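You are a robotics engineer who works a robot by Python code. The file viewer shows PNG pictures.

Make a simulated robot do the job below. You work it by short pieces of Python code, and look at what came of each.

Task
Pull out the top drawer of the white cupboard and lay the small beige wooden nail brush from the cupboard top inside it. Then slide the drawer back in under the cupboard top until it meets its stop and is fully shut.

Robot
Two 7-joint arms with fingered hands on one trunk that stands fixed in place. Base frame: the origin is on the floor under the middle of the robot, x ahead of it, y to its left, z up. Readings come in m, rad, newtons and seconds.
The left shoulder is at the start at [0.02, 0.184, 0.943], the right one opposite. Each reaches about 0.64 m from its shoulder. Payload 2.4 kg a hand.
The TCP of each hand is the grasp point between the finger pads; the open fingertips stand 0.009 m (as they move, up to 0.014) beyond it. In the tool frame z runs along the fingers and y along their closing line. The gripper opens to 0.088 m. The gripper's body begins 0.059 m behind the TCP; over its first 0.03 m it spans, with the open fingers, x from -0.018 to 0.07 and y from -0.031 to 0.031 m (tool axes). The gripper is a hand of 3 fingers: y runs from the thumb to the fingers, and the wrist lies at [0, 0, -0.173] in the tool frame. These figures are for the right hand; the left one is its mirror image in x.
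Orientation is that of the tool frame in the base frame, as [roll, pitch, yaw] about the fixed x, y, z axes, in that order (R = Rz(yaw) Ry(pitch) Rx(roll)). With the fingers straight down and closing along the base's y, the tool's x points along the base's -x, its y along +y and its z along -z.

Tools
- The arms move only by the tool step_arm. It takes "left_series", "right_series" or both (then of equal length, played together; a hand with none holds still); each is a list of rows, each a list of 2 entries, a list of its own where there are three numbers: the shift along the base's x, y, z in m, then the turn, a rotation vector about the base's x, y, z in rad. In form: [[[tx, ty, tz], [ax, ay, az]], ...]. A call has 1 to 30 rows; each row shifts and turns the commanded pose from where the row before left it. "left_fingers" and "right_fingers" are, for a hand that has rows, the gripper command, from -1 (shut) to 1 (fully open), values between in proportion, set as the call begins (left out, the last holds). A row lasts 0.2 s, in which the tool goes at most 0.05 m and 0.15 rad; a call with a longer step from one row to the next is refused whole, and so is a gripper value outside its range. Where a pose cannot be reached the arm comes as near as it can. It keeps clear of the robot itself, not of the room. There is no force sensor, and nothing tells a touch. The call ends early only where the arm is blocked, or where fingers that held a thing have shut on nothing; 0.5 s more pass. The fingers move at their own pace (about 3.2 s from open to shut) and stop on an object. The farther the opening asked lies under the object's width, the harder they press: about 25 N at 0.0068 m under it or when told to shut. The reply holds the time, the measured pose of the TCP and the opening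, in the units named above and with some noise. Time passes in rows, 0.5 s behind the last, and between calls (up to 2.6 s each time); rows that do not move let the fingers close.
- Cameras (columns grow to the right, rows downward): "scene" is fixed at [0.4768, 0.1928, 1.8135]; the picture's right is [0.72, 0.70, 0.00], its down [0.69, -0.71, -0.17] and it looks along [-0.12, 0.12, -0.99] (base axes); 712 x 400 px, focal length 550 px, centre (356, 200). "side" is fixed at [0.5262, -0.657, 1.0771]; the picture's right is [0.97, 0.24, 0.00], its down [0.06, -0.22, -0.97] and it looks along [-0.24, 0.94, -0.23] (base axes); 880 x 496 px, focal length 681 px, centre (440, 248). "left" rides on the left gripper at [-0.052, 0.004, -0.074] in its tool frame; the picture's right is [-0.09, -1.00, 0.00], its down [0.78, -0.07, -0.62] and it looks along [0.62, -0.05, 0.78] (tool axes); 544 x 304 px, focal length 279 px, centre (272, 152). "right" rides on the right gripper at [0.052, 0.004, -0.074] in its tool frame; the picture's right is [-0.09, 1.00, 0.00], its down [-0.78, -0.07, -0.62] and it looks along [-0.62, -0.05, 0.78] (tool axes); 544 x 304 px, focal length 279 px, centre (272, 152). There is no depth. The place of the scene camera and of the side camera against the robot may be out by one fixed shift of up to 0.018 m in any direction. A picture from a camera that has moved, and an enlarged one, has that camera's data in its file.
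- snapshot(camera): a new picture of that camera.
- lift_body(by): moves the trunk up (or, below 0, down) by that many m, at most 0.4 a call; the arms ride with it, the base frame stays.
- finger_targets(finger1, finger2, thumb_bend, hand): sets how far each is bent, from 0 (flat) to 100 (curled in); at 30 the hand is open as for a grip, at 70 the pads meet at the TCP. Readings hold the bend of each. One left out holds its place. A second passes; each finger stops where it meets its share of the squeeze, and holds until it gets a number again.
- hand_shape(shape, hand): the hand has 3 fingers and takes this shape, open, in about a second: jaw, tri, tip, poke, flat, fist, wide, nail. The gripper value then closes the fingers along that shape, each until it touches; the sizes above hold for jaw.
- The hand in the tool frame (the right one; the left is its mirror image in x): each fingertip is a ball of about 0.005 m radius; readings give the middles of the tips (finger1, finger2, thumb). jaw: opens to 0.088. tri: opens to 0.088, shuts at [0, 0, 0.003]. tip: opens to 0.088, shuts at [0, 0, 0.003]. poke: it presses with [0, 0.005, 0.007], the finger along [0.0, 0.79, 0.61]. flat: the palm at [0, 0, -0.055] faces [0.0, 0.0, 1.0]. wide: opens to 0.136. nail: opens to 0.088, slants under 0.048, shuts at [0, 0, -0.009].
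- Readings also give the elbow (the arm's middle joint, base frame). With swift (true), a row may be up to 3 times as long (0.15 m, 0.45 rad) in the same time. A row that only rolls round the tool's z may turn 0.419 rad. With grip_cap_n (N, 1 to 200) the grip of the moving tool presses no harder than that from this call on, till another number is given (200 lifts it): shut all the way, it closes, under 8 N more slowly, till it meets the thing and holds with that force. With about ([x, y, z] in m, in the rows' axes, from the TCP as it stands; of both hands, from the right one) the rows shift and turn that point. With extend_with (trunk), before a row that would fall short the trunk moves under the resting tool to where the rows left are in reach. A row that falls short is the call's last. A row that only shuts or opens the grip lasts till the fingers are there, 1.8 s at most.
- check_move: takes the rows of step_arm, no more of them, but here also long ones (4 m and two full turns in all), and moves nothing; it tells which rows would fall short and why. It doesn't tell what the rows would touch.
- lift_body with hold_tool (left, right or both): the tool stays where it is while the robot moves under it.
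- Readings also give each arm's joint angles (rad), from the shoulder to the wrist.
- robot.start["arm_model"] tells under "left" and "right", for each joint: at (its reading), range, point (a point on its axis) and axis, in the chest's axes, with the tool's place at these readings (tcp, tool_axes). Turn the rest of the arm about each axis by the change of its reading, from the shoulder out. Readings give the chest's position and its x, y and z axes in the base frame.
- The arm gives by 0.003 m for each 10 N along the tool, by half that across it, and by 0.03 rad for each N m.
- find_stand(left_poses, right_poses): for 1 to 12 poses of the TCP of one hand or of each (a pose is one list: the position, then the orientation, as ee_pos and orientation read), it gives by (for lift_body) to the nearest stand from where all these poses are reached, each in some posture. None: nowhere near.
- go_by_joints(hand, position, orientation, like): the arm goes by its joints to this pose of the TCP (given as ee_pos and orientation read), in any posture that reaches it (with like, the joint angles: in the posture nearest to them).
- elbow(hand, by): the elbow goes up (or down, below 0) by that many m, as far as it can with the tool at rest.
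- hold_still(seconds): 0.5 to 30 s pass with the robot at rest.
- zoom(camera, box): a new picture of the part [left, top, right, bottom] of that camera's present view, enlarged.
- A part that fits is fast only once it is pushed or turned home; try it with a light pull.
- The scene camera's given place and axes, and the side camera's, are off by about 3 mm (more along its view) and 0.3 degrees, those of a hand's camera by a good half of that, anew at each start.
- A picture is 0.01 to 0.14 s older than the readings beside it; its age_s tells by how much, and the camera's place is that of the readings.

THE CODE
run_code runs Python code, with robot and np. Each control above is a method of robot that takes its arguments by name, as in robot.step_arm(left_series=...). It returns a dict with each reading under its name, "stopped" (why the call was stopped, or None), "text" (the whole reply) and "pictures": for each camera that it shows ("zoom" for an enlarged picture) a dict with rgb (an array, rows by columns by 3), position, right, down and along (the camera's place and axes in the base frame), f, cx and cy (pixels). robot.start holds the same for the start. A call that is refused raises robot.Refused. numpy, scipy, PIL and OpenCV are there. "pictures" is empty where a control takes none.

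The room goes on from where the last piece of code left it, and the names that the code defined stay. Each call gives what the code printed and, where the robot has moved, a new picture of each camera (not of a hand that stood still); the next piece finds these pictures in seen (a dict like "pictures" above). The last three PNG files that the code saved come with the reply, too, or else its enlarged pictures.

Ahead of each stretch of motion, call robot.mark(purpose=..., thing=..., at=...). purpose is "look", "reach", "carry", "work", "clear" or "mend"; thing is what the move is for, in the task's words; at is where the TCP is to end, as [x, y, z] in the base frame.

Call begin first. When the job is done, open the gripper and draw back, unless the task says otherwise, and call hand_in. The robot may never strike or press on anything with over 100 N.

Request:
begin()

```text
The code runs in /workdir/runs/start0.
clock: 0.0
left_ee_pos: [0.2846, 0.3555, 1.0416]
left_orientation: [-3.141, 0.001, 3.141]
left_finger_gap: 0.0879
left_shape: jaw
left_bend: [30.0, 30.0, 30.0]
left_fingertips: [[-0.0075, 0.049, 0.0034], [0.0087, 0.0488, 0.0031], [-0.0003, -0.0496, 0.0033]]
left_joint angles: [2.803, 0.075, -0.738, 1.136, 0.175, -1.703, 0.869]
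left_elbow: [0.117, 0.2217, 1.1603]
right_ee_pos: [0.2747, 0.0384, 1.0659]
right_orientation: [3.14, 0.006, -3.139]
right_finger_gap: 0.0882
right_shape: jaw
right_bend: [30.0, 30.0, 30.0]
right_fingertips: [[0.0081, 0.0489, 0.0045], [-0.0084, 0.0492, 0.0037], [-0.0005, -0.0502, 0.0035]]
right_joint angles: [2.676, -0.237, 0.937, 0.75, -0.257, -1.915, -0.724]
right_elbow: [0.134, -0.1073, 1.1409]
trunk travel left (down, up): [-0.157, 0.673]
chest position: [0.0004, -0.0004, 0.9425]
chest axes: [[1.0, 0.0002, -0.0002], [-0.0002, 1.0, -0.0001], [0.0002, 0.0001, 1.0]]
at 0 s; pictures: scene, right, left, side
```

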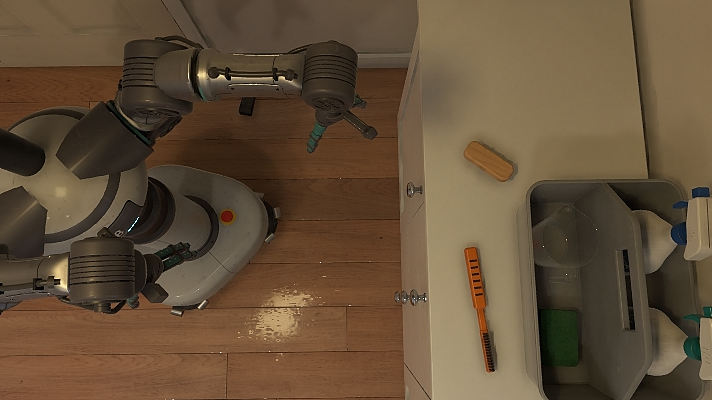

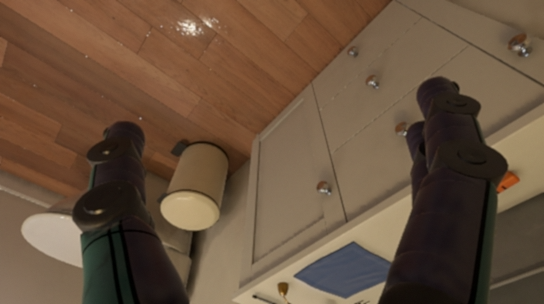

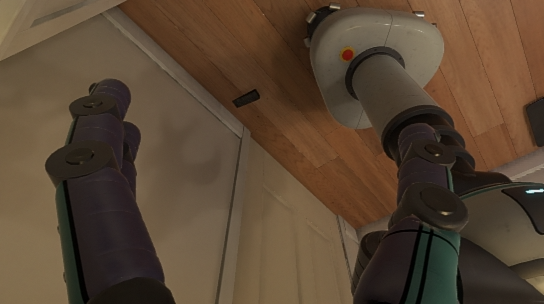

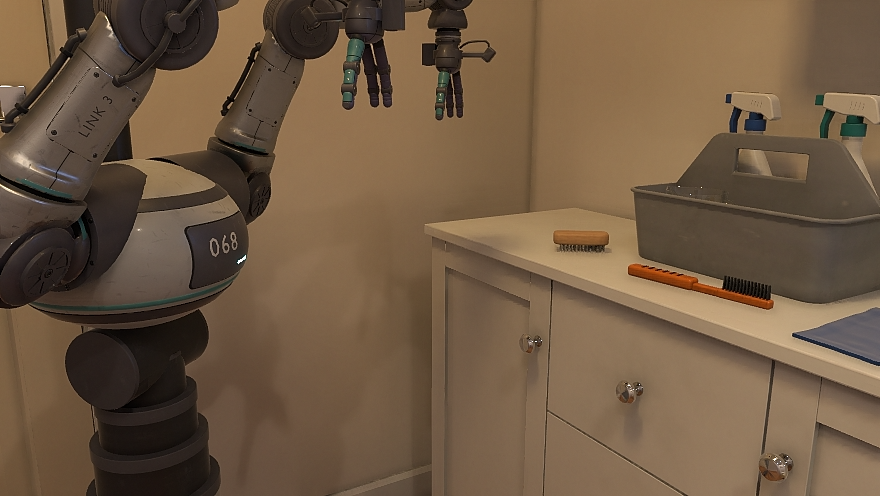

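```python
import numpy as np
from PIL import Image
print(robot.start.keys())
for k,p in robot.start['pictures'].items():
    print(k,{a:(np.round(b,4).tolist() if a!='rgb' else b.shape) for a,b in p.items()})
print(robot.start['arm_model'])
z1=robot.zoom(camera='scene',box=[380,120,560,320])
z2=robot.zoom(camera='side',box=[500,200,820,496])
z3=robot.zoom(camera='side',box=[540,215,640,275])
print(z1['text'])
```

```text
dict_keys(['stopped', 'text', 'clock', 'left_ee_pos', 'left_orientation', 'left_finger_gap', 'left_shape', 'left_bend', 'left_fingertips', 'left_joint angles', 'left_elbow', 'right_ee_pos', 'right_orientation', 'right_finger_gap', 'right_shape', 'right_bend', 'right_fingertips', 'right_joint angles', 'right_elbow', 'trunk travel left (down, up)', 'chest position', 'chest axes', 'pictures', 'arm_model'])
scene {'position': [0.4768, 0.1928, 1.8135], 'right': [0.7187, 0.6953, 0.0], 'down': [0.685, -0.708, -0.1718], 'along': [-0.1195, 0.1235, -0.9851], 'f': 549.5, 'cx': 356.0, 'cy': 200.0, 'age_s': 0.101, 'rgb': (400, 712, 3)}
right {'position': [0.2224, 0.0405, 1.1386], 'right': [0.0836, 0.9965, -0.0009], 'down': [0.7788, -0.0648, 0.6239], 'along': [0.6217, -0.0528, -0.7815], 'f': 278.6, 'cx': 272.0, 'cy': 152.0, 'age_s': 0.077, 'rgb': (304, 544, 3)}
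left {'position': [0.3366, 0.3604, 1.1158], 'right': [0.0849, -0.9964, 0.0004], 'down': [-0.7807, -0.0663, 0.6214], 'along': [-0.6191, -0.0531, -0.7835], 'f': 278.6, 'cx': 272.0, 'cy': 152.0, 'age_s': 0.074, 'rgb': (304, 544, 3)}
side {'position': [0.5262, -0.657, 1.0771], 'right': [0.9695, 0.2449, 0.0], 'down': [0.0552, -0.2184, -0.9743], 'along': [-0.2386, 0.9446, -0.2253], 'f': 681.4, 'cx': 440.0, 'cy': 248.0, 'age_s': 0.092, 'rgb': (496, 880, 3)}
{'left': {'at': [2.80317, 0.07418, -0.7388, 1.13534, 0.17418, -1.70274, 0.869], 'range': [[-1.15192, 2.96706], [-0.40143, 2.56563], [-2.56563, 2.56563], [0.03491, 2.51327], [-2.86234, 2.86234], [-2.00713, 2.00713], [-3.00197, 3.00197]], 'point': [[0.0198, 0.1231, 0.0002], [0.0198, 0.1842, 0.0003], [0.0435, 0.1895, 0.0678], [0.1168, 0.2195, 0.2176], [0.1706, 0.2591, 0.2525], [0.2842, 0.3552, 0.2723], [0.2842, 0.3552, 0.2173]], 'axis': [[0.0, -1.0, -0.0001], [-0.9434, 0.0, 0.3317], [-0.3308, -0.0741, -0.9408], [-0.6534, 0.7372, 0.1717], [-0.7569, -0.6401, -0.1318], [0.6458, -0.7635, 0.0001], [-0.0003, -0.0001, 1.0]], 'slides': [False, False, False, False, False, False, False], 'tcp': [0.2843, 0.3552, 0.0992], 'tool_axes': [[-1.0, -0.0002, -0.0003], [-0.0002, 1.0, 0.0001], [0.0003, 0.0001, -1.0]]}, 'right': {'at': [2.67629, -0.23771, 0.93637, 0.74979, -0.25639, -1.91445, -0.72414], 'range': [[-1.15192, 2.96706], [-0.40143, 2.56563], [-2.56563, 2.56563], [0.03491, 2.51327], [-2.86234, 2.86234], [-2.00713, 2.00713], [-3.00197, 3.00197]], 'point': [[0.0198, -0.1233, 0.0002], [0.0198, -0.1844, 0.0002], [0.0511, -0.1675, 0.0625], [0.1357, -0.1076, 0.1966], [0.1789, -0.0685, 0.2444], [0.2723, 0.0374, 0.2953], [0.2725, 0.0374, 0.2403]], 'axis': [[0.0, -1.0, -0.0001], [0.8938, 0.0001, -0.4485], [0.4359, 0.2354, 0.8687], [-0.7825, 0.576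, 0.2366], [0.622, 0.7058, 0.3391], [0.7497, -0.6618, 0.0021], [0.0031, 0.0004, -1.0]], 'slides': [False, False, False, False, False, False, False], 'tcp': [0.2729, 0.0375, 0.1222], 'tool_axes': [[-1.0, -0.0009, -0.0031], [-0.0009, 1.0, 0.0004], [0.0031, 0.0004, -1.0]]}}
2.00 times; it has an f, cx and cy of its own
at 0 s; pictures: 002_zoom.png, 003_zoom.png, 004_zoom.png
```

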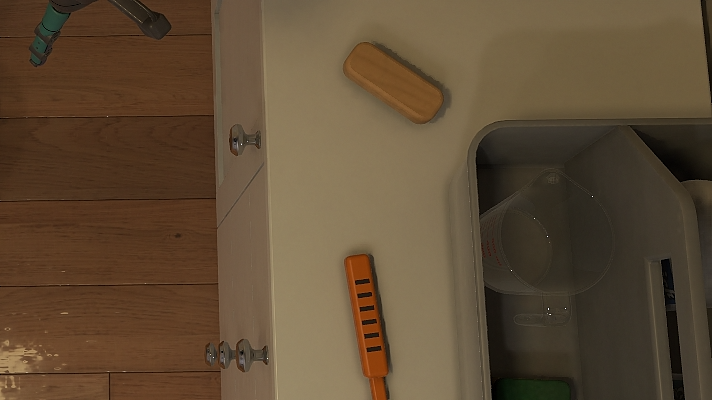

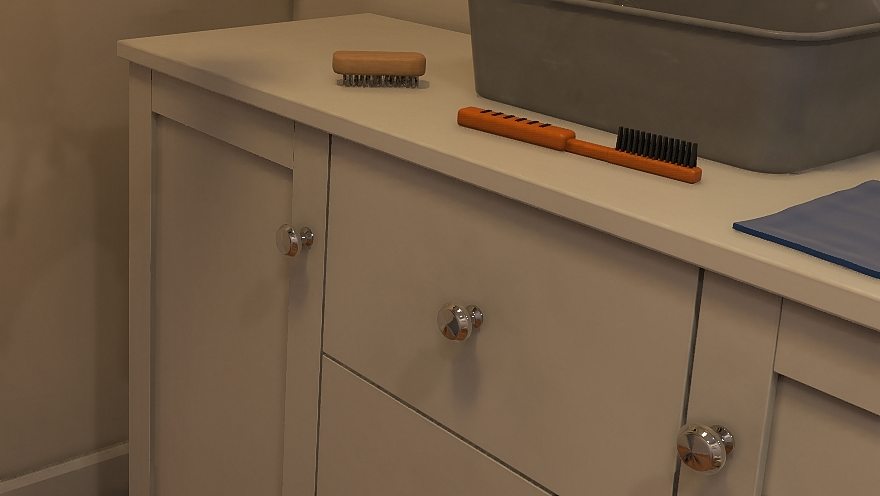

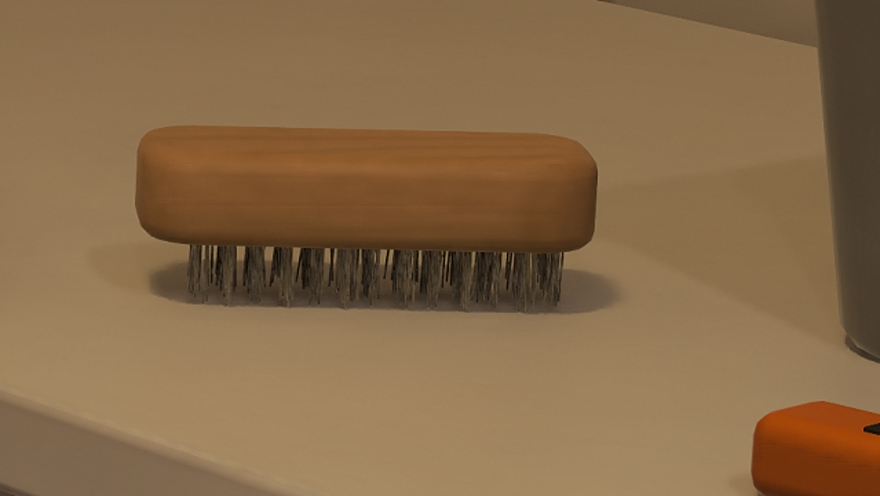

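```python
from scipy.spatial.transform import Rotation as Rot
S=robot.start['pictures']
def ray(p,u,v):
    d=np.array(p['along'])+np.array(p['right'])*(u-p['cx'])/p['f']+np.array(p['down'])*(v-p['cy'])/p['f']
    return np.array(p['position']),d/np.linalg.norm(d)
def tri(*rs):
    A=np.zeros((3,3));b=np.zeros(3)
    for o,d in rs:
        M=np.eye(3)-np.outer(d,d);A+=M;b+=M@o
    x=np.linalg.solve(A,b)
    return x,[np.linalg.norm(np.cross(x-o,d)) for o,d in rs]
def proj(p,x):
    d=np.array(x)-np.array(p['position']);z=d@np.array(p['along'])
    return np.array([p['cx']+p['f']*(d@np.array(p['right']))/z,p['cy']+p['f']*(d@np.array(p['down']))/z])
def onz(p,u,v,z):
    o,d=ray(p,u,v);return o+d*(z-o[2])/d[2]
def Z(c,box):
    return robot.zoom(camera=c,box=box)['pictures']['zoom']
za=Z('scene',[380,265,480,325])
zb=Z('side',[580,360,690,425])
zc=Z('side',[320,50,480,140])
for z in (za,zb,zc): print(z['f'],z['cx'],z['cy'],z['rgb'].shape)
```

```text
3663.3 -137.3 -433.3 (400, 712, 3)
5199.4 -1048.0 -854.6 (496, 880, 3)
3747.6 660.0 1089.5 (496, 880, 3)
at 0 s; pictures: 005_zoom.png, 006_zoom.png, 007_zoom.png
```

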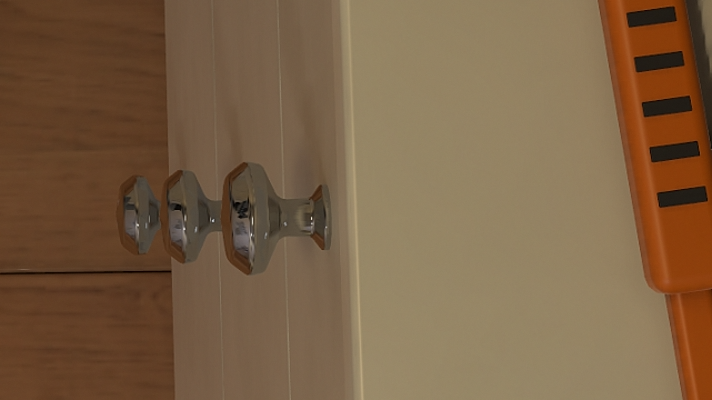

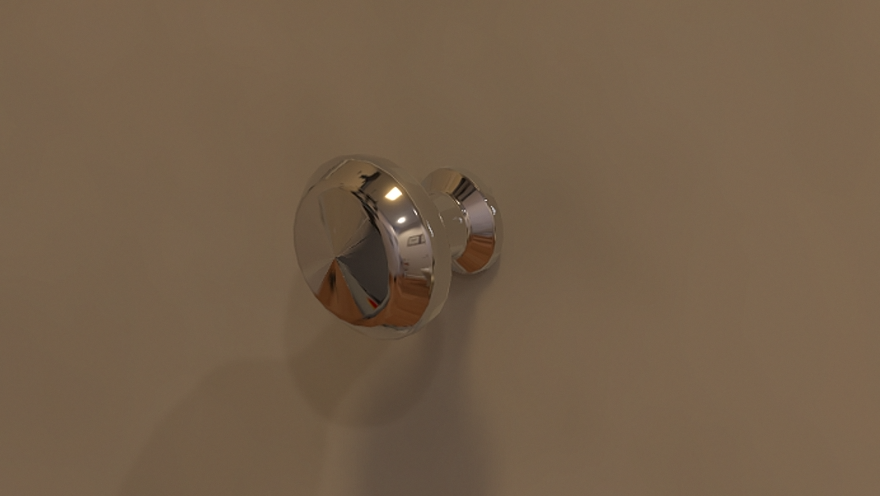

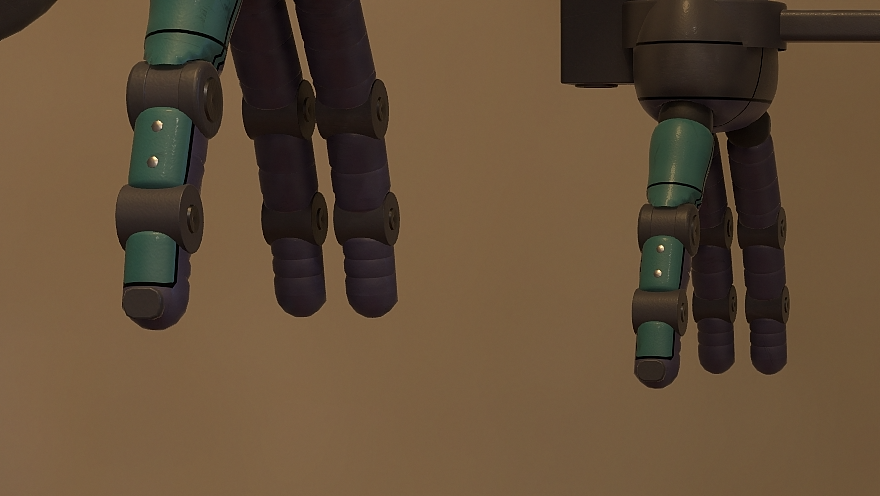

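```python
from PIL import ImageDraw
def Rm(o): return Rot.from_euler('xyz',o).as_matrix()
def tips(r,h):
    return np.array(r[h+'_ee_pos'])+np.array(r[h+'_fingertips'])@Rm(r[h+'_orientation']).T
st=robot.start
zd=Z('scene',[285,110,385,166])
ze=Z('scene',[130,230,230,286])
def draw(p,pts,name):
    im=Image.fromarray(p['rgb'].astype(np.uint8));d=ImageDraw.Draw(im)
    for x in pts:
        u,v=proj(p,x);d.ellipse([u-3,v-3,u+3,v+3],outline='red')
    im.save(name)
T=np.vstack([tips(st,'left'),tips(st,'right')])
for n,z in (('c',zc),('d',zd),('e',ze)):
    print(n,[np.round(proj(z,t)).tolist() for t in T]);draw(z,T,n+'.png')
print('knob front',tri(ray(za,222,219),ray(zb,337,258)))
print('knob base',tri(ray(za,329,217),ray(zb,462,220)))
print('knob head',tri(ray(za,252,219),ray(zb,374,247)))
```

```text
c [[776.0, 363.0], [720.0, 362.0], [667.0, 376.0], [321.0, 301.0], [398.0, 297.0], [185.0, 307.0]]
d [[575.0, -48.0], [518.0, -100.0], [216.0, 258.0], [-661.0, 952.0], [-602.0, 1010.0], [-1015.0, 1361.0]]
e [[1679.0, -903.0], [1622.0, -954.0], [1319.0, -596.0], [443.0, 98.0], [501.0, 156.0], [89.0, 507.0]]
knob front (array([0.5579927 , 0.26726463, 0.66091987]), [np.float64(0.0016011476724411282), np.float64(0.0016011476724411811)])
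knob base (array([0.58115663, 0.29080766, 0.66060259]), [np.float64(0.0018697806042801506), np.float64(0.0018697806042800953)])
knob head (array([0.56467077, 0.27372972, 0.66095795]), [np.float64(0.0015983705107701026), np.float64(0.00159837051077008)])
at 0 s; pictures: c.png, d.png, e.png
```

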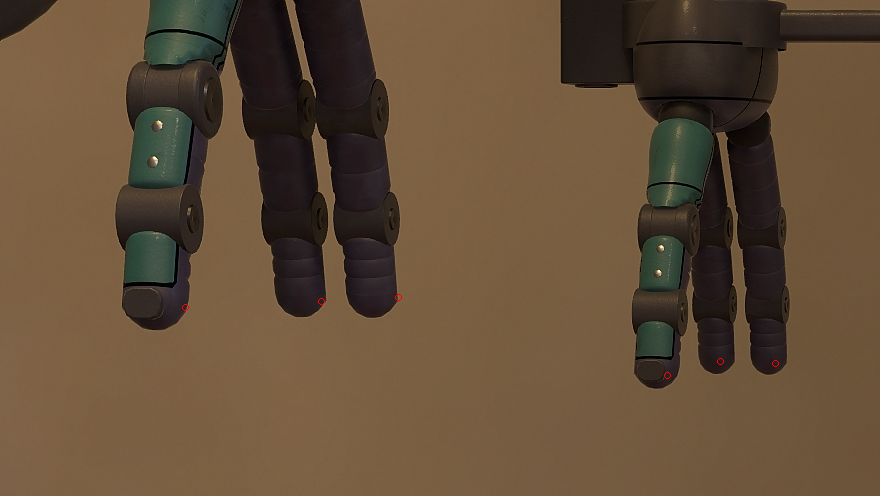

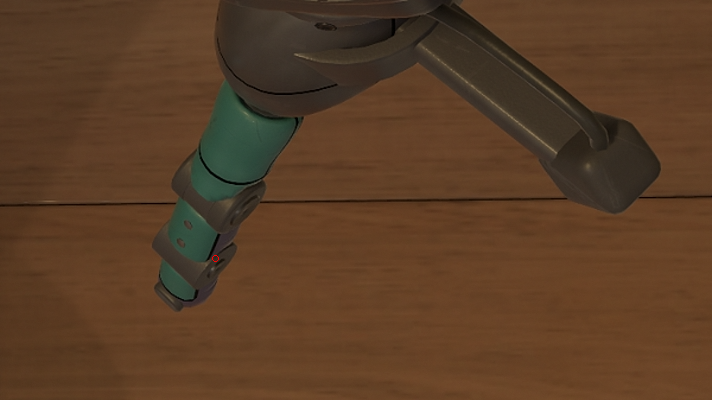

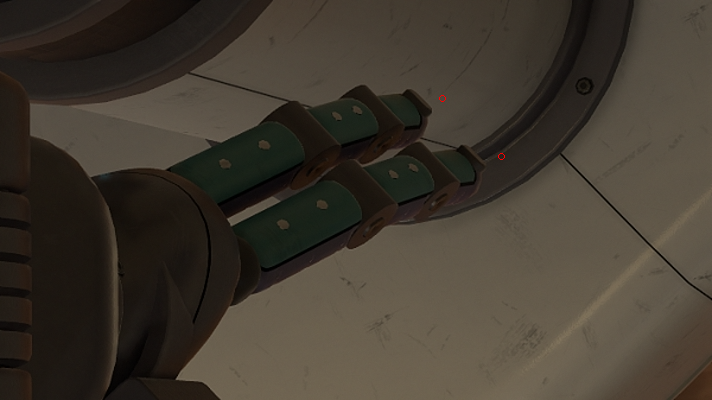

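```python
zf=Z('right',[300,25,544,162])
zg=Z('scene',[395,130,535,209])
zh=Z('side',[500,310,590,361])
```

```text
at 0 s; pictures: 010_zoom.png, 011_zoom.png, 012_zoom.png
```

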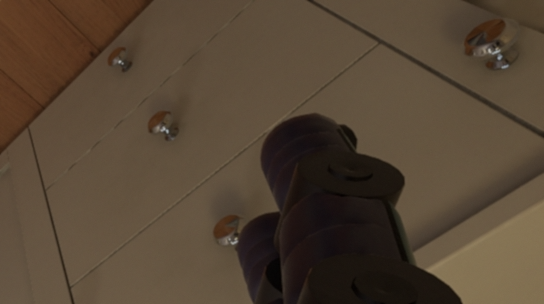

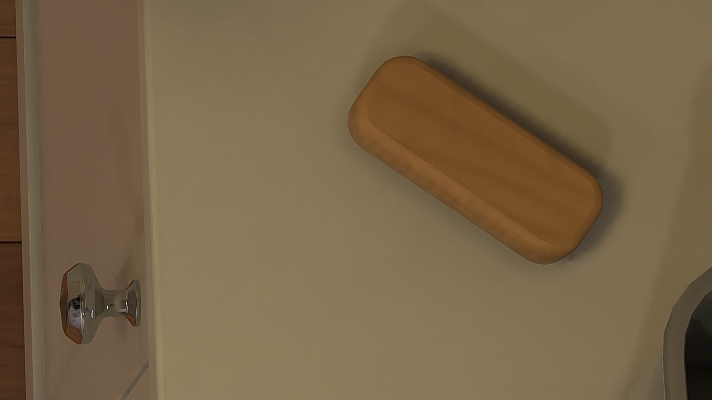

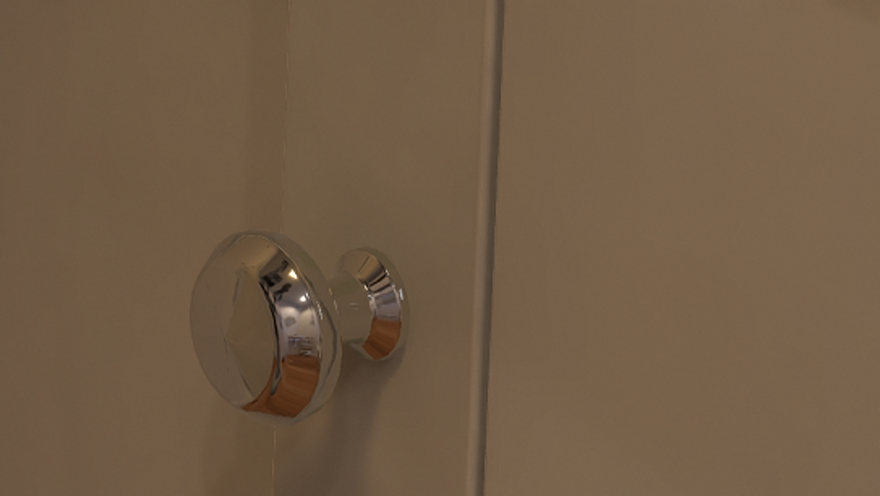

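```python
from scipy.optimize import least_squares
def corr(p,dp,dr):
    q=dict(p);R=Rot.from_rotvec(dr).as_matrix()
    q['position']=np.array(p['position'])+dp
    for a in('right','down','along'): q[a]=R@np.array(p[a])
    return q
tipobs=[('side',zc,T[0],(768,356)),('side',zc,T[1],(716,356)),('side',zc,T[2],(659,369)),('side',zc,T[3],(300,292)),('side',zc,T[4],(372,292)),('side',zc,T[5],(160,302)),
('scene',zd,T[2],(190,283)),('scene',ze,T[3],(406,123)),('scene',ze,T[4],(460,178))]
zz2=z2['pictures']['zoom'];zz3=z3['pictures']['zoom'];zz1=z1['pictures']['zoom']
pts=[[('scene',za,(252,219)),('side',zb,(374,247)),('right',zf,(230,229))],
     [('scene',zg,(82,303)),('side',zh,(266,327)),('right',zf,(490,39))],
     [('side',zz2,(702,448)),('right',S['right'],(323,187))]]
def cams(x):
    return {'scene':(x[0:3]+x[3:6],x[6:9]),'side':(x[0:3]+x[9:12],x[12:15]),'right':(x[15:18],x[18:21])}
def res(x):
    C=cams(x);r=[]
    for c,p,t,uv in tipobs:
        q=corr(p,*C[c]);r+=list((proj(q,t)-uv)/p['f']*np.linalg.norm(t-q['position'])/0.001)
    for i,ob in enumerate(pts):
        X=x[21+3*i:24+3*i]
        for c,p,uv in ob:
            q=corr(p,*C[c]);r+=list((proj(q,X)-uv)/p['f']*np.linalg.norm(X-q['position'])/(0.0015 if c=='right' else 0.0007))
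    r+=list(x[0:3]/0.01)+list(x[3:6]/0.003)+list(x[6:9]/0.004)+list(x[9:12]/0.003)+list(x[12:15]/0.004)+list(x[15:18]/0.002)+list(x[18:21]/0.005)
    return np.array(r)
x0=np.r_[np.zeros(21),0.565,0.274,0.66,0.4,0.42,0.68,0.72,0.12,0.68]
sol=least_squares(res,x0);print(np.round(sol.x,4).reshape(-1,3),sol.cost)
cov=np.linalg.inv(sol.jac.T@sol.jac);print(np.sqrt(np.diag(cov))[21:24])
CC=cams(sol.x)
def sc(p): return corr(p,*CC['scene'])
def sd(p): return corr(p,*CC['side'])
print('knob front',tri(ray(sc(za),222,219),ray(sd(zb),337,258)))
print('knob base',tri(ray(sc(za),329,217),ray(sd(zb),462,220)))
print('knob head',tri(ray(sc(za),252,219),ray(sd(zb),374,247)))
print('brush top centre',tri(ray(sc(zg),482,155),ray(sd(zz3),367,147)))
print('orange end',tri(ray(sc(zz1),357,256),ray(sd(zz2),465,109)))
```

```text
[[ 3.400e-03  7.600e-03 -2.100e-03]
 [-5.000e-04  3.000e-04 -1.600e-03]
 [ 8.000e-04  3.400e-03  3.600e-03]
 [ 8.000e-04  4.000e-04  1.400e-03]
 [-8.000e-04 -1.400e-03  3.400e-03]
 [-3.000e-04 -0.000e+00  3.000e-04]
 [-3.000e-04 -6.000e-04  2.200e-03]
 [ 5.648e-01  2.827e-01  6.588e-01]
 [ 4.040e-01  4.432e-01  6.569e-01]
 [ 7.260e-01  1.247e-01  6.569e-01]] 5.4811513636138836
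[0.00140809 0.00184684 0.00243035]
knob front (array([0.55817711, 0.27623586, 0.65884799]), [np.float64(3.9112569346440925e-05), np.float64(3.911256934617041e-05)])
knob base (array([0.58125061, 0.29979863, 0.65855806]), [np.float64(0.0002704170207113534), np.float64(0.0002704170207113481)])
knob head (array([0.56483077, 0.28270676, 0.65889517]), [np.float64(2.583278705834266e-05), np.float64(2.5832787058502528e-05)])
brush top centre (array([0.48092915, 0.54698656, 0.83191463]), [np.float64(0.0007847512635046158), np.float64(0.0007847512635045899)])
orange end (array([0.56537234, 0.4074313 , 0.81391855]), [np.float64(6.621970123997207e-05), np.float64(6.621970124043693e-05)])
at 0 s; pictures: none, as the robot has not moved
```

```python
K=np.array([0.5648,0.2827,0.6588])
# front edge of the top: plane through scene cam
def edge_plane(p,a,b):
    o,d1=ray(p,*a);_,d2=ray(p,*b);nn=np.cross(d1,d2);return o,nn/np.linalg.norm(nn)
def onplane(r,o,nn):
    return r[0]+r[1]*((o-r[0])@nn)/(r[1]@nn)
for z in (0.80,):
    a=onz(sc(zg),148,0,z);b=onz(sc(za),364,400,z);print(a,b,np.degrees(np.arctan2(*(b-a)[[1,0]])))
t=(b-a)/np.linalg.norm(b-a);n=np.array([-t[1],t[0],0]);print(t,n)
o=sc(zg)['position'];nn=np.cross(a-o,b-o);nn/=np.linalg.norm(nn)
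def loc(x): return np.round([(x-K)@t,(x-K)@n,x[2]],4)
for uv in [(118,42),(500,165),(870,291)]:
    print('edge',loc(onplane(ray(sd(zz2),*uv),o,nn)))
print('edge z3',loc(onplane(ray(sd(zz3),0,390),o,nn)),loc(onplane(ray(sd(zz3),300,490),o,nn)))
F=np.array([0.58125,0.2998,0.6586])
for nm,uv in [('TL',(331,135)),('TR',(701,269)),('BL',(323,353)),('Bx',(555,494)),('R',(676,490))]:
    print(nm,loc(onplane(ray(sd(zz2),*uv),F,n)))
# brush
for uv in [(385,62),(412,55),(603,192),(560,260),(535,263),(348,125),(375,80),(583,237),(512,118),(445,203)]:
    x=onz(sc(zg),*uv,0.824);print(uv,np.round(x,4),loc(x))
B=np.array([0.481,0.547,0.83])
for uv in [(135,190),(598,200),(367,165),(367,248),(367,308)]:
    print(uv,np.round(onplane(ray(sd(zz3),*uv),B-np.array([0,0.015 if uv[0]==367 else 0,0]),np.array([-0.15,0.99,0])),4))
print('knob dia',112/za['f']*((K-sc(za)['position'])@sc(za)['along']), 'neck',38/za['f']*((K-sc(za)['position'])@sc(za)['along']))
for u in (222,228,245,262,280,310,329): print(u,loc(onz(sc(za),u,218,0.6588)))
print('caddy corner',tri(ray(sc(S['scene']),531,184),ray(sd(S['side']),633,188)))
print('wall', loc(onz(sc(S['scene']),631,0,0.8)), loc(onz(sd(S['side']),575,208,0.8)))
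```

```text
[0.35145367 0.51536552 0.8       ] [0.60882238 0.25872295 0.8       ] -44.919058181451256
[ 0.70810501 -0.70610715  0.        ] [0.70610715 0.70810501 0.        ]
edge [-0.6031  0.0146  0.7962]
edge [0.0233 0.0139 0.8019]
edge [0.3091 0.0141 0.8001]
edge z3 [-0.227   0.0144  0.7975] [-0.1376  0.0144  0.7978]
TL [-0.1967  0.0237  0.7719]
TR [0.1964 0.0237 0.772 ]
BL [-0.1956  0.0237  0.5407]
Bx [0.0961 0.0237 0.542 ]
R [0.1975 0.0237 0.6019]
(385, 62) [0.4329 0.5512 0.824 ] [-0.283  0.097  0.824]
(412, 55) [0.4382 0.5601 0.824 ] [-0.2855  0.107   0.824 ]
(603, 192) [0.5225 0.5702 0.824 ] [-0.233   0.1737  0.824 ]
(560, 260) [0.528  0.5404 0.824 ] [-0.208   0.1565  0.824 ]
(535, 263) [0.5223 0.5332 0.824 ] [-0.207   0.1474  0.824 ]
(348, 125) [0.4392 0.5241 0.824 ] [-0.2594  0.0822  0.824 ]
(375, 80) [0.4348 0.5436 0.824 ] [-0.2763  0.093   0.824 ]
(583, 237) [0.5283 0.5525 0.824 ] [-0.2164  0.1653  0.824 ]
(512, 118) [0.4803 0.5678 0.824 ] [-0.2612  0.1422  0.824 ]
(445, 203) [0.4841 0.5271 0.824 ] [-0.2297  0.116   0.824 ]
(135, 190) [0.4324 0.5396 0.8215]
(598, 200) [0.5283 0.5542 0.8215]
(367, 165) [0.481  0.532  0.8311]
(367, 248) [0.4818 0.5321 0.8133]
(367, 308) [0.4824 0.5322 0.8003]
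knob dia 0.034638980893124456 neck 0.01175251137445294
222 [-4.000e-04 -9.200e-03  6.588e-01]
228 [-4.000e-04 -7.400e-03  6.588e-01]
245 [-3.000e-04 -2.100e-03  6.588e-01]
262 [-2.000e-04  3.200e-03  6.588e-01]
280 [-1.000e-04  8.700e-03  6.588e-01]
310 [-0.      0.018   0.6588]
329 [1.000e-04 2.390e-02 6.588e-01]
caddy corner (array([0.55975205, 0.53533667, 0.91534181]), [np.float64(0.00262842995858409), np.float64(0.002628429958584335)])
wall [-0.5783  0.4364  0.8   ] [-0.589   0.4194  0.8   ]
at 0 s; pictures: none, as the robot has not moved
```

```python
AM=robot.start['arm_model']['left']
q_at=np.array(AM['at']);PT=np.array(AM['point']);AX=np.array(AM['axis']);AX/=np.linalg.norm(AX,axis=1)[:,None];RG=np.array(AM['range'])
def fk(q,h):
    R=np.eye(3);p=np.array([0,0,h],float);P=[]
    for i in range(7):
        P.append(R@PT[i]+p)
        Ri=Rot.from_rotvec(AX[i]*(q[i]-q_at[i])).as_matrix()
        p=p+R@(PT[i]-Ri@PT[i]);R=R@Ri
    return R@np.array(AM['tcp'])+p,R@np.array(AM['tool_axes']).T,np.array(P)
def ik(x,R,h,q0,w=0.003):
    def f(q):
        p,Rq,P=fk(q,h);return np.r_[p-x,0.2*Rot.from_matrix(Rq@R.T).as_rotvec(),w*(q-q0)]
    s=least_squares(f,np.clip(q0,RG[:,0]+.03,RG[:,1]-.03),bounds=(RG[:,0]+.02,RG[:,1]-.02))
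    return s.x,np.linalg.norm(s.fun[:6])
up=np.array([0,0,1.])
def W(a,b,z): return np.array([K[0],K[1],0])+a*t+b*n+z*up
def Rzy(z,y):
    z=z/np.linalg.norm(z);y=y-z*(y@z);y/=np.linalg.norm(y);return np.c_[np.cross(y,z),y,z]
def eul(R): return Rot.from_matrix(R).as_euler('xyz').tolist()
cur=robot.start
def pose(r=None):
    r=r or cur;return np.array(r['left_ee_pos']),Rm(r['left_orientation'])
def rows_of(ps,p0=None):
    x,R=p0 or pose();rows=[]
    for x2,R2 in ps:
        rows.append([(x2-x).tolist(),Rot.from_matrix(R2@R.T).as_rotvec().tolist()]);x,R=x2,R2
    return rows
q0=np.array(cur['left_joint angles'])
print(fk(q0,0.9425)[0]); 
for q4 in (0.035,0.1,0.2,0.3,0.5):
    q=q0.copy();q[3]=q4;P=fk(q,0)[2];print(q4,np.linalg.norm(P[5]-P[1]))
for pitch in (0,20,35):
  for nm,y in (('y=-t',-t),('y=up',up),('y=-up',-up),('y=t',t)):
    a=np.radians(pitch);R=Rzy(n*np.cos(a)-up*np.sin(a),y.copy())
    ps=[(K-0.06*n,R),(K+0.004*n,R)]+[(K-d*n,R) for d in (0.1,0.15,0.2,0.25,0.3)]
    r=robot.check_move(left_series=rows_of(ps))
    print(pitch,nm,r['text'])
```

```text
[0.28437647 0.35500669 1.04135355]
0.035 0.46076059206335795
0.1 0.46196033509602796
0.2 0.4628545906532678
0.3 0.4625937496166136
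0.5 0.4586122969484228
0 y=-t left hand would fall short: row 1, 2, 3 (row 1: the arm is stretched; short by 0.013 m and 0.052 rad; another posture of the arm reaches the last pose; with extend_with the robot looks for a place from which the rows are in reach)
left fingertips at the last pose, as now bent (base frame): [[0.32, 0.107, 0.667], [0.32, 0.107, 0.651], [0.39, 0.037, 0.659]]
0 y=up left hand would fall short: row 1, 2, 3 (row 1: the arm would meet the other arm; short by 0.238 m and 0.873 rad; another posture of the arm reaches the last pose; with extend_with the robot looks for a place from which the rows are in reach)
left fingertips at the last pose, as now bent (base frame): [[0.361, 0.067, 0.708], [0.349, 0.078, 0.708], [0.355, 0.072, 0.609]]
0 y=-up left hand would fall short: row 1, 2, 3 (row 1: the arm is stretched; short by 0.012 m and 0.07 rad; another posture of the arm reaches the last pose; with extend_with the robot looks for a place from which the rows are in reach)
left fingertips at the last pose, as now bent (base frame): [[0.349, 0.078, 0.61], [0.361, 0.067, 0.61], [0.355, 0.072, 0.709]]
0 y=t left hand would fall short: row 1, 2, 3 (row 1: the arm would meet the other arm; short by 0.215 m and 1.204 rad; another posture of the arm reaches the last pose; with extend_with the robot looks for a place from which the rows are in reach)
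left fingertips at the last pose, as now bent (base frame): [[0.39, 0.038, 0.651], [0.39, 0.038, 0.667], [0.32, 0.108, 0.659]]
20 y=-t left hand would fall short: row 2, 3 (row 2: the arm is stretched; short by 0.043 m and 0.0 rad; another posture of the arm reaches the last pose; with extend_with the robot looks for a place from which the rows are in reach)
left fingertips at the last pose, as now bent (base frame): [[0.322, 0.109, 0.666], [0.318, 0.105, 0.651], [0.39, 0.037, 0.658]]
20 y=up left hand would fall short: row 1, 2, 3 (row 1: the arm would meet the other arm; short by 0.186 m and 0.559 rad; another posture of the arm reaches the last pose; with extend_with the robot looks for a place from which the rows are in reach)
left fingertips at the last pose, as now bent (base frame): [[0.372, 0.078, 0.704], [0.361, 0.09, 0.704], [0.343, 0.06, 0.611]]
20 y=-up left hand would fall short: row 2, 3 (row 2: the arm is stretched; short by 0.042 m and 0.0 rad; another posture of the arm reaches the last pose; with extend_with the robot looks for a place from which the rows are in reach)
left fingertips at the last pose, as now bent (base frame): [[0.337, 0.066, 0.612], [0.349, 0.055, 0.612], [0.367, 0.084, 0.705]]
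20 y=t left hand would fall short: row 2, 3 (row 2: the arm is stretched; short by 0.042 m and 0.0 rad; another posture of the arm reaches the last pose; with extend_with the robot looks for a place from which the rows are in reach)
left fingertips at the last pose, as now bent (base frame): [[0.388, 0.036, 0.651], [0.391, 0.039, 0.666], [0.319, 0.107, 0.658]]
35 y=-t left hand would fall short: row 1, 2, 3, 4, 5, 6, 7 (row 1: the arm would meet the other arm; short by 0.158 m and 0.419 rad; another posture of the arm reaches the last pose; with extend_with the robot looks for a place from which the rows are in reach)
left fingertips at the last pose, as now bent (base frame): [[0.323, 0.11, 0.664], [0.317, 0.103, 0.651], [0.39, 0.037, 0.658]]
35 y=up left hand would fall short: row 1, 2 (row 1: the arm would meet the other arm; short by 0.151 m and 0.401 rad; another posture of the arm reaches the last pose; with extend_with the robot looks for a place from which the rows are in reach)
left fingertips at the last pose, as now bent (base frame): [[0.38, 0.086, 0.698], [0.369, 0.097, 0.698], [0.334, 0.052, 0.617]]
35 y=-up left hand would fall short: row 2 (row 2: the arm is stretched; short by 0.033 m and 0.0 rad; another posture of the arm reaches the last pose; with extend_with the robot looks for a place from which the rows are in reach)
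left fingertips at the last pose, as now bent (base frame): [[0.329, 0.058, 0.618], [0.34, 0.046, 0.618], [0.375, 0.092, 0.699]]
35 y=t left hand would fall short: row 2 (row 2: the arm is stretched; short by 0.033 m and 0.0 rad; another posture of the arm reaches the last pose; with extend_with the robot looks for a place from which the rows are in reach)
left fingertips at the last pose, as now bent (base frame): [[0.386, 0.034, 0.651], [0.393, 0.041, 0.664], [0.319, 0.107, 0.658]]
at 0 s; pictures: scene, side
```

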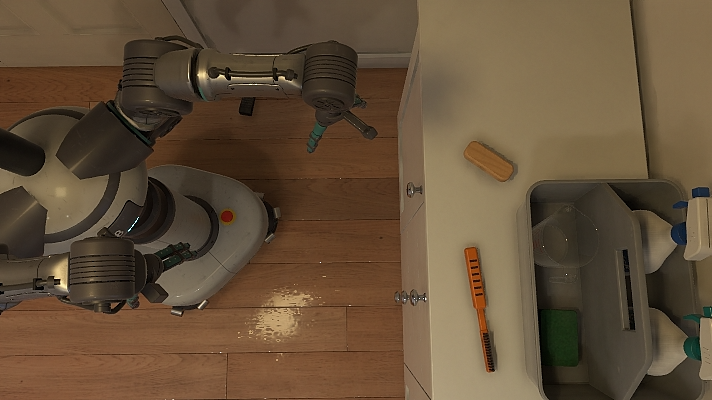

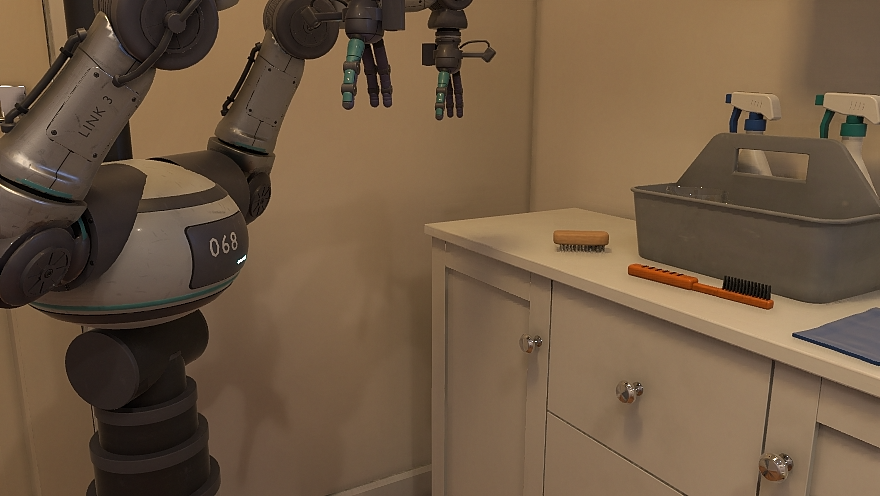

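```python
Rk=Rzy(n.copy(),-t)
robot.mark(purpose='reach',thing='knob of the top drawer',at=(K+0.004*n).tolist())
cur=robot.lift_body(by=-0.14);print(cur['text'])
from scipy.spatial.transform import Slerp
from scipy.interpolate import PchipInterpolator
def path(ws,p0=None,v=0.035,w=0.12,ease=True):
    ws=[p0 or pose()]+list(ws)
    X=np.array([a for a,_ in ws]);Rs=Rot.from_matrix(np.array([b for _,b in ws]))
    c=[max(np.linalg.norm(X[i+1]-X[i])/v,(Rs[i+1]*Rs[i].inv()).magnitude()/w,1e-3) for i in range(len(ws)-1)]
    s=np.r_[0,np.cumsum(c)];f=PchipInterpolator(s,X);sl=Slerp(s,Rs)
    N=int(np.ceil(s[-1]+(2 if ease else 0)))
    while True:
        wt=np.array([min(1,(i+1)/3,(N-i)/3) if ease else 1 for i in range(N)]);u=np.clip(np.cumsum(wt)/wt.sum()*s[-1],0,s[-1])
        ps=[(f(a),sl(a).as_matrix()) for a in u];rr=np.array(rows_of(ps,ws[0]))
        if np.linalg.norm(rr[:,0],axis=1).max()<0.049 and np.linalg.norm(rr[:,1],axis=1).max()<0.148: return ps
        N+=1
ps=path([(W(-0.03,-0.095,0.685),Rzy(n*np.cos(.2)-up*np.sin(.2),-t)),(K-0.06*n,Rk)])
print(len(ps),[loc(p[0]).tolist() for p in ps])
print(robot.check_move(left_series=rows_of(ps+[(K+0.004*n,Rk)]+[(K-d*n,Rk) for d in (0.1,0.15,0.2,0.25,0.3)]))['text'])
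```

```text
clock: 2.3
left_ee_pos: [0.2855, 0.3552, 0.9019]
left_orientation: [-3.141, 0.001, 3.141]
left_finger_gap: 0.0879
left_shape: jaw
left_bend: [30.0, 30.0, 30.0]
left_fingertips: [[-0.0075, 0.049, 0.0034], [0.0087, 0.0488, 0.0031], [-0.0003, -0.0496, 0.0033]]
left_joint angles: [2.801, 0.073, -0.74, 1.131, 0.176, -1.705, 0.869]
left_elbow: [0.1207, 0.2223, 1.0231]
right_ee_pos: [0.2726, 0.0382, 0.925]
right_orientation: [3.14, 0.006, -3.139]
right_finger_gap: 0.0882
right_shape: jaw
right_bend: [30.0, 30.0, 30.0]
right_fingertips: [[0.0081, 0.0489, 0.0045], [-0.0084, 0.0492, 0.0037], [-0.0005, -0.0502, 0.0035]]
right_joint angles: [2.677, -0.239, 0.93, 0.75, -0.251, -1.913, -0.728]
right_elbow: [0.1355, -0.1086, 1.0013]
trunk travel left (down, up): [-0.017, 0.813]
chest position: [-0.0006, 0.0, 0.8035]
chest axes: [[1.0, 0.0, -0.0003], [0.0, 1.0, -0.0002], [0.0003, 0.0002, 1.0]]
17 [[-0.2437, -0.1493, 0.8962], [-0.2331, -0.1553, 0.8847], [-0.2167, -0.1621, 0.8677], [-0.2, -0.1663, 0.8509], [-0.183, -0.168, 0.8342], [-0.1658, -0.1676, 0.8176], [-0.1485, -0.1649, 0.8012], [-0.1313, -0.1603, 0.7849], [-0.1141, -0.1539, 0.7688], [-0.0973, -0.1458, 0.7527], [-0.0807, -0.1361, 0.7368], [-0.0646, -0.1249, 0.7209], [-0.049, -0.1125, 0.7051], [-0.0341, -0.099, 0.6894], [-0.0183, -0.0822, 0.674], [-0.006, -0.0675, 0.6638], [-0.0, -0.06, 0.6588]]
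left hand would fall short: row 10, 11, 12, 13, 14, 15, 16, 17, 18, 19, 20, 21, 22, 23 (row 10: joint 2 at its end (1 is at the shoulder); short by 0.023 m and 0.105 rad; another posture of the arm reaches the last pose; with extend_with the robot looks for a place from which the rows are in reach)
left fingertips at the last pose, as now bent (base frame): [[0.32, 0.107, 0.667], [0.32, 0.107, 0.651], [0.39, 0.037, 0.659]]
at 2 s; pictures: scene, right, left, side
```

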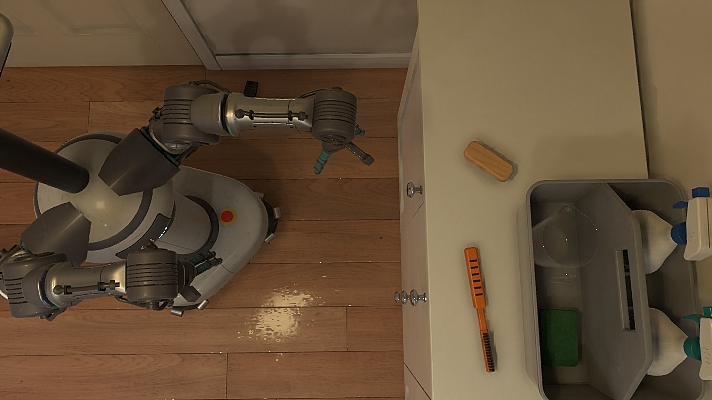

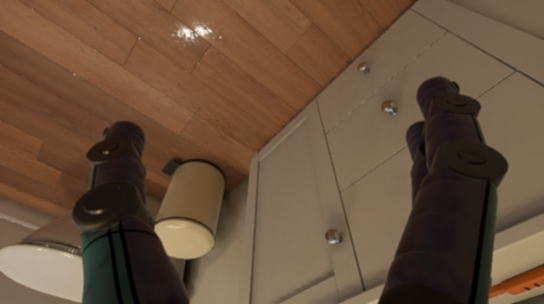

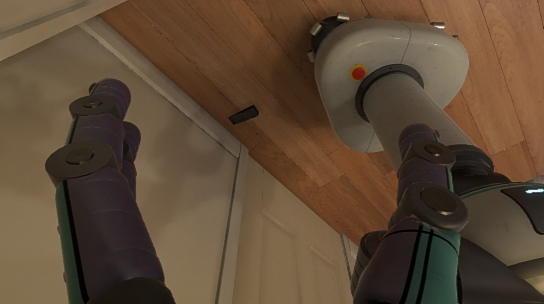

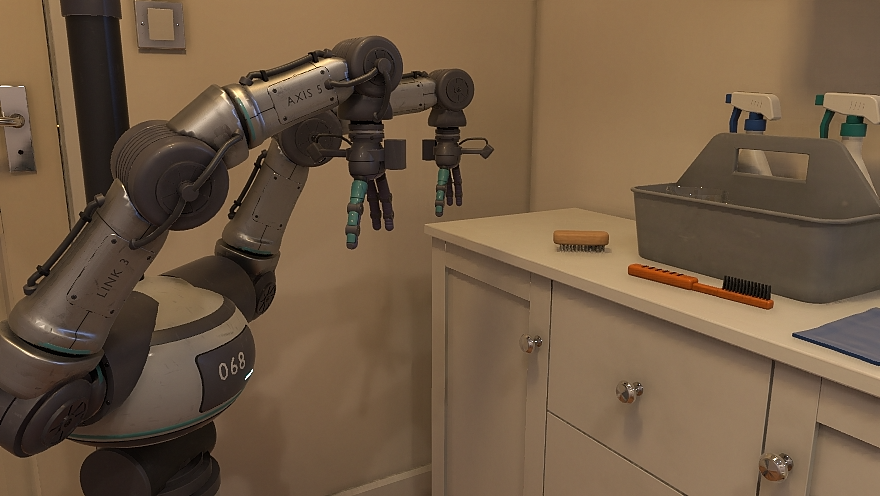

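```python
h=cur['chest position'][2];q0=np.array(cur['left_joint angles'])
def ik_sw(x,R,h,q0,sw):
    # sw: swivel from up (0) toward left/outward (+)
    wr=x-0.173*R[:,2];sh=PT[1]+[0,0,h];a=(wr-sh)/np.linalg.norm(wr-sh)
    u=up-a*(a@up);u/=np.linalg.norm(u);l=np.cross(u,a)
    def f(q):
        p,Rq,P=fk(q,h);e=P[3]-sh
        return np.r_[p-x,0.2*Rot.from_matrix(Rq@R.T).as_rotvec(),0.05*((np.arctan2(e@l,e@u)-sw+np.pi)%(2*np.pi)-np.pi)]
    s=least_squares(f,np.clip(q0,RG[:,0]+.03,RG[:,1]-.03),bounds=(RG[:,0]+.02,RG[:,1]-.02))
    return s.x,np.linalg.norm(s.fun)
for sw in (0.3,0.8,1.3,1.8,2.3):
    q=np.array([1.5,0.2,-1.5,0.8,0,-1,0.8])
    for d in (0.06,-0.004,0.1,0.2,0.3):
        q,e=ik_sw(K-d*n,Rk,h,q,sw);print(sw,d,np.round(q,2),round(e,4),np.round(fk(q,h)[2][3],3))
```

```text
0.3 0.06 [ 1.11 -0.22 -2.55  0.46  1.07 -0.81  2.98] 0.071 [0.242 0.145 0.719]
0.3 -0.004 [ 1.15 -0.11 -2.54  0.42  1.13 -0.65  2.98] 0.0455 [0.247 0.173 0.726]
0.3 0.1 [ 1.15 -0.31 -2.55  0.4   1.03 -1.02  2.98] 0.0865 [0.241 0.124 0.729]
0.3 0.2 [ 1.3  -0.38 -2.55  0.05  1.05 -1.4   2.98] 0.1371 [0.245 0.109 0.765]
0.3 0.3 [ 1.3  -0.38 -2.55  0.05  1.12 -1.49  2.98] 0.2165 [0.245 0.109 0.764]
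0.8 0.06 [ 1.12 -0.22 -2.54  0.45  1.05 -0.82  2.98] 0.0714 [0.242 0.145 0.719]
0.8 -0.004 [ 1.15 -0.11 -2.53  0.41  1.13 -0.65  2.98] 0.046 [0.247 0.173 0.726]
0.8 0.1 [ 1.09 -0.31 -2.54  0.48  1.01 -0.94  2.98] 0.0865 [0.236 0.126 0.715]
0.8 0.2 [ 1.29 -0.38 -2.55  0.05  1.02 -1.4   2.98] 0.1356 [0.244 0.109 0.761]
0.8 0.3 [ 1.28 -0.38 -2.55  0.05  1.07 -1.48  2.98] 0.2128 [0.244 0.109 0.759]
1.3 0.06 [ 1.12 -0.23 -2.48  0.46  0.99 -0.78  2.98] 0.0735 [0.242 0.145 0.719]
1.3 -0.004 [ 1.15 -0.11 -2.54  0.42  1.14 -0.63  2.98] 0.0453 [0.247 0.173 0.726]
1.3 0.1 [ 1.09 -0.31 -2.54  0.5   1.03 -0.9   2.98] 0.0865 [0.236 0.126 0.715]
1.3 0.2 [ 1.27 -0.38 -2.55  0.05  0.99 -1.4   2.98] 0.1384 [0.244 0.109 0.757]
1.3 0.3 [ 1.25 -0.38 -2.55  0.05  1.03 -1.48  2.98] 0.2118 [0.243 0.109 0.753]
1.8 0.06 [ 1.31 -0.19 -0.25  0.05 -1.3  -1.07  2.98] 0.0992 [0.242 0.145 0.719]
1.8 -0.004 [ 1.36 -0.02 -0.5   0.05 -0.95 -0.76  2.98] 0.0813 [0.249 0.192 0.732]
1.8 0.1 [ 1.29 -0.28 -0.31  0.05 -1.29 -1.22  2.98] 0.1111 [0.236 0.126 0.715]
1.8 0.2 [ 1.27 -0.38  0.15  0.05 -1.78 -1.45  2.98] 0.1434 [0.222 0.092 0.713]
1.8 0.3 [ 1.35 -0.38  1.31  0.67 -2.84 -1.99  2.98] 0.1541 [0.226 0.072 0.751]
2.3 0.06 [ 1.32 -0.18 -0.18  0.05 -1.36 -1.05  2.98] 0.0994 [0.242 0.145 0.719]
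2.3 -0.004 [ 1.35 -0.07 -0.25  0.05 -1.25 -0.86  2.98] 0.0812 [0.247 0.173 0.726]
2.3 0.1 [ 1.29 -0.28 -0.36  0.05 -1.23 -1.21  2.98] 0.1113 [0.236 0.126 0.715]
2.3 0.2 [ 1.15 -0.38  1.04  0.05 -2.84 -1.53  2.98] 0.1455 [0.21  0.074 0.705]
2.3 0.3 [ 1.34 -0.38  1.3   0.67 -2.84 -1.99  2.98] 0.1619 [0.225 0.072 0.748]
at 2 s; pictures: none, as the robot has not moved
```

```python
def wrap(a): return (a+np.pi)%(2*np.pi)-np.pi
def ik2(x,R,h,sw,qi=None):
    wr=x-0.1731*R[:,2];sh=PT[1]+[0,0,h];a=(wr-sh)/np.linalg.norm(wr-sh)
    u=up-a*(a@up);u/=np.linalg.norm(u);l=np.cross(u,a)
    def f(q4):
        P=fk(np.r_[q4,0,0,0],h)[2];e=P[3]-sh
        return np.r_[P[5]-wr,0.05*wrap(np.arctan2(e@l,e@u)-sw)]
    s=least_squares(f,qi[:4] if qi is not None else [1.7,0.3,sw,1.0],bounds=([-4,-1.5,-4,0.25],[4,1.5,4,2.6]))
    q4=s.x
    def g(w): return Rot.from_matrix(fk(np.r_[q4,w],h)[1]@R.T).as_rotvec()
    s2=least_squares(g,qi[4:] if qi is not None else [0,-1,0]);w=wrap(s2.x)
    if w[1]>0: w=wrap(np.array([w[0]+np.pi,-w[1],w[2]+np.pi]))
    return np.r_[q4,w],np.r_[q4,wrap(np.array([w[0]+np.pi,-w[1],w[2]+np.pi]))],np.linalg.norm(s.fun)
for sw in (0.3,0.8,1.3,1.8,2.3):
    for d in (0.06,-0.004,0.1,0.2,0.3):
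        q,qb,e=ik2(K-d*n,Rk,h,sw);print(sw,d,np.round(q,2),np.round(qb[4:],2),round(e,4),np.round(fk(q,h)[2][3],3))
```

```text
0.3 0.06 [ 1.75 -0.01  0.29  1.17 -2.31 -1.38 -2.19] [0.83 1.38 0.95] 0.0 [0.26  0.174 0.822]
0.3 -0.004 [ 1.56  0.05  0.28  0.7  -2.34 -1.11 -2.37] [0.8  1.11 0.77] 0.0 [0.259 0.188 0.777]
0.3 0.1 [ 1.81 -0.08  0.31  1.35 -2.25 -1.5  -2.11] [0.89 1.5  1.03] 0.0 [0.257 0.158 0.836]
0.3 0.2 [ 1.9  -0.3   0.39  1.61 -2.01 -1.7  -1.95] [1.13 1.7  1.19] 0.0 [0.241 0.104 0.855]
0.3 0.3 [ 1.97 -0.58  0.52  1.67 -1.71 -1.82 -1.85] [1.43 1.82 1.29] 0.0 [0.206 0.042 0.858]
0.8 0.06 [ 1.62  0.22  0.73  1.17 -2.7  -1.55 -2.42] [0.44 1.55 0.72] 0.0 [0.258 0.219 0.796]
0.8 -0.004 [ 1.48  0.19  0.77  0.7  -2.75 -1.21 -2.53] [0.4  1.21 0.61] 0.0 [0.256 0.211 0.764]
0.8 0.1 [ 1.67  0.18  0.72  1.35 -2.65 -1.7  -2.36] [0.5  1.7  0.78] 0.0 [0.259 0.211 0.807]
0.8 0.2 [ 1.72 -0.    0.73  1.61 -2.42 -2.   -2.18] [0.72 2.   0.96] 0.0 [0.259 0.166 0.82 ]
0.8 0.3 [ 1.74 -0.29  0.77  1.67 -2.09 -2.18 -1.98] [1.05 2.18 1.16] 0.0 [0.243 0.097 0.823]
1.3 0.06 [ 1.39  0.37  1.22  1.17 -3.12 -1.61 -2.7 ] [0.02 1.61 0.45] 0.0 [0.247 0.247 0.754]
1.3 -0.004 [ 1.34  0.28  1.27  0.7   3.13 -1.25 -2.72] [-0.01  1.25  0.43] 0.0 [0.249 0.225 0.742]
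1.3 0.1 [ 1.41  0.36  1.19  1.35 -3.09 -1.79 -2.67] [0.06 1.79 0.47] 0.0 [0.248 0.245 0.758]
1.3 0.2 [ 1.44  0.21  1.12  1.61 -2.95 -2.17 -2.56] [0.2  2.17 0.58] 0.0 [0.256 0.21  0.762]
1.3 0.3 [ 1.45 -0.08  1.07  1.67 -2.67 -2.44 -2.36] [0.47 2.44 0.78] 0.0 [0.253 0.143 0.763]
1.8 0.06 [ 1.11  0.39  1.75  1.17  2.75 -1.56 -2.97] [-0.39  1.56  0.17] 0.0 [0.229 0.251 0.705]
1.8 -0.004 [ 1.17  0.28  1.79  0.7   2.72 -1.21 -2.9 ] [-0.42  1.21  0.24] 0.0 [0.24  0.226 0.717]
1.8 0.1 [ 1.1   0.39  1.71  1.35  2.75 -1.74 -2.99] [-0.39  1.74  0.15] 0.0 [0.227 0.252 0.701]
1.8 0.2 [ 1.1   0.28  1.57  1.61  2.76 -2.13 -3.  ] [-0.39  2.13  0.14] 0.0 [0.231 0.226 0.696]
1.8 0.3 [ 1.12  0.04  1.42  1.67  2.81 -2.47 -2.97] [-0.33  2.47  0.18] 0.0 [0.234 0.167 0.695]
2.3 0.06 [ 0.86  0.28  2.26  1.17  2.36 -1.4   3.07] [-0.78  1.4  -0.07] 0.0 [0.209 0.231 0.662]
2.3 -0.004 [ 1.02  0.21  2.3   0.7   2.32 -1.11 -3.06] [-0.82  1.11  0.08] 0.0 [0.232 0.214 0.694]
2.3 0.1 [ 0.8   0.28  2.21  1.35  2.34 -1.56  3.02] [-0.8   1.56 -0.12] 0.0 [0.2   0.23  0.651]
2.3 0.2 [ 0.75  0.21  2.02  1.61  2.27 -1.91  2.95] [-0.87  1.91 -0.2 ] 0.0 [0.191 0.21  0.637]
2.3 0.3 [ 0.76  0.03  1.78  1.67  2.18 -2.24  2.89] [-0.97  2.24 -0.25] 0.0 [0.189 0.165 0.634]
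at 2 s; pictures: none, as the robot has not moved
```

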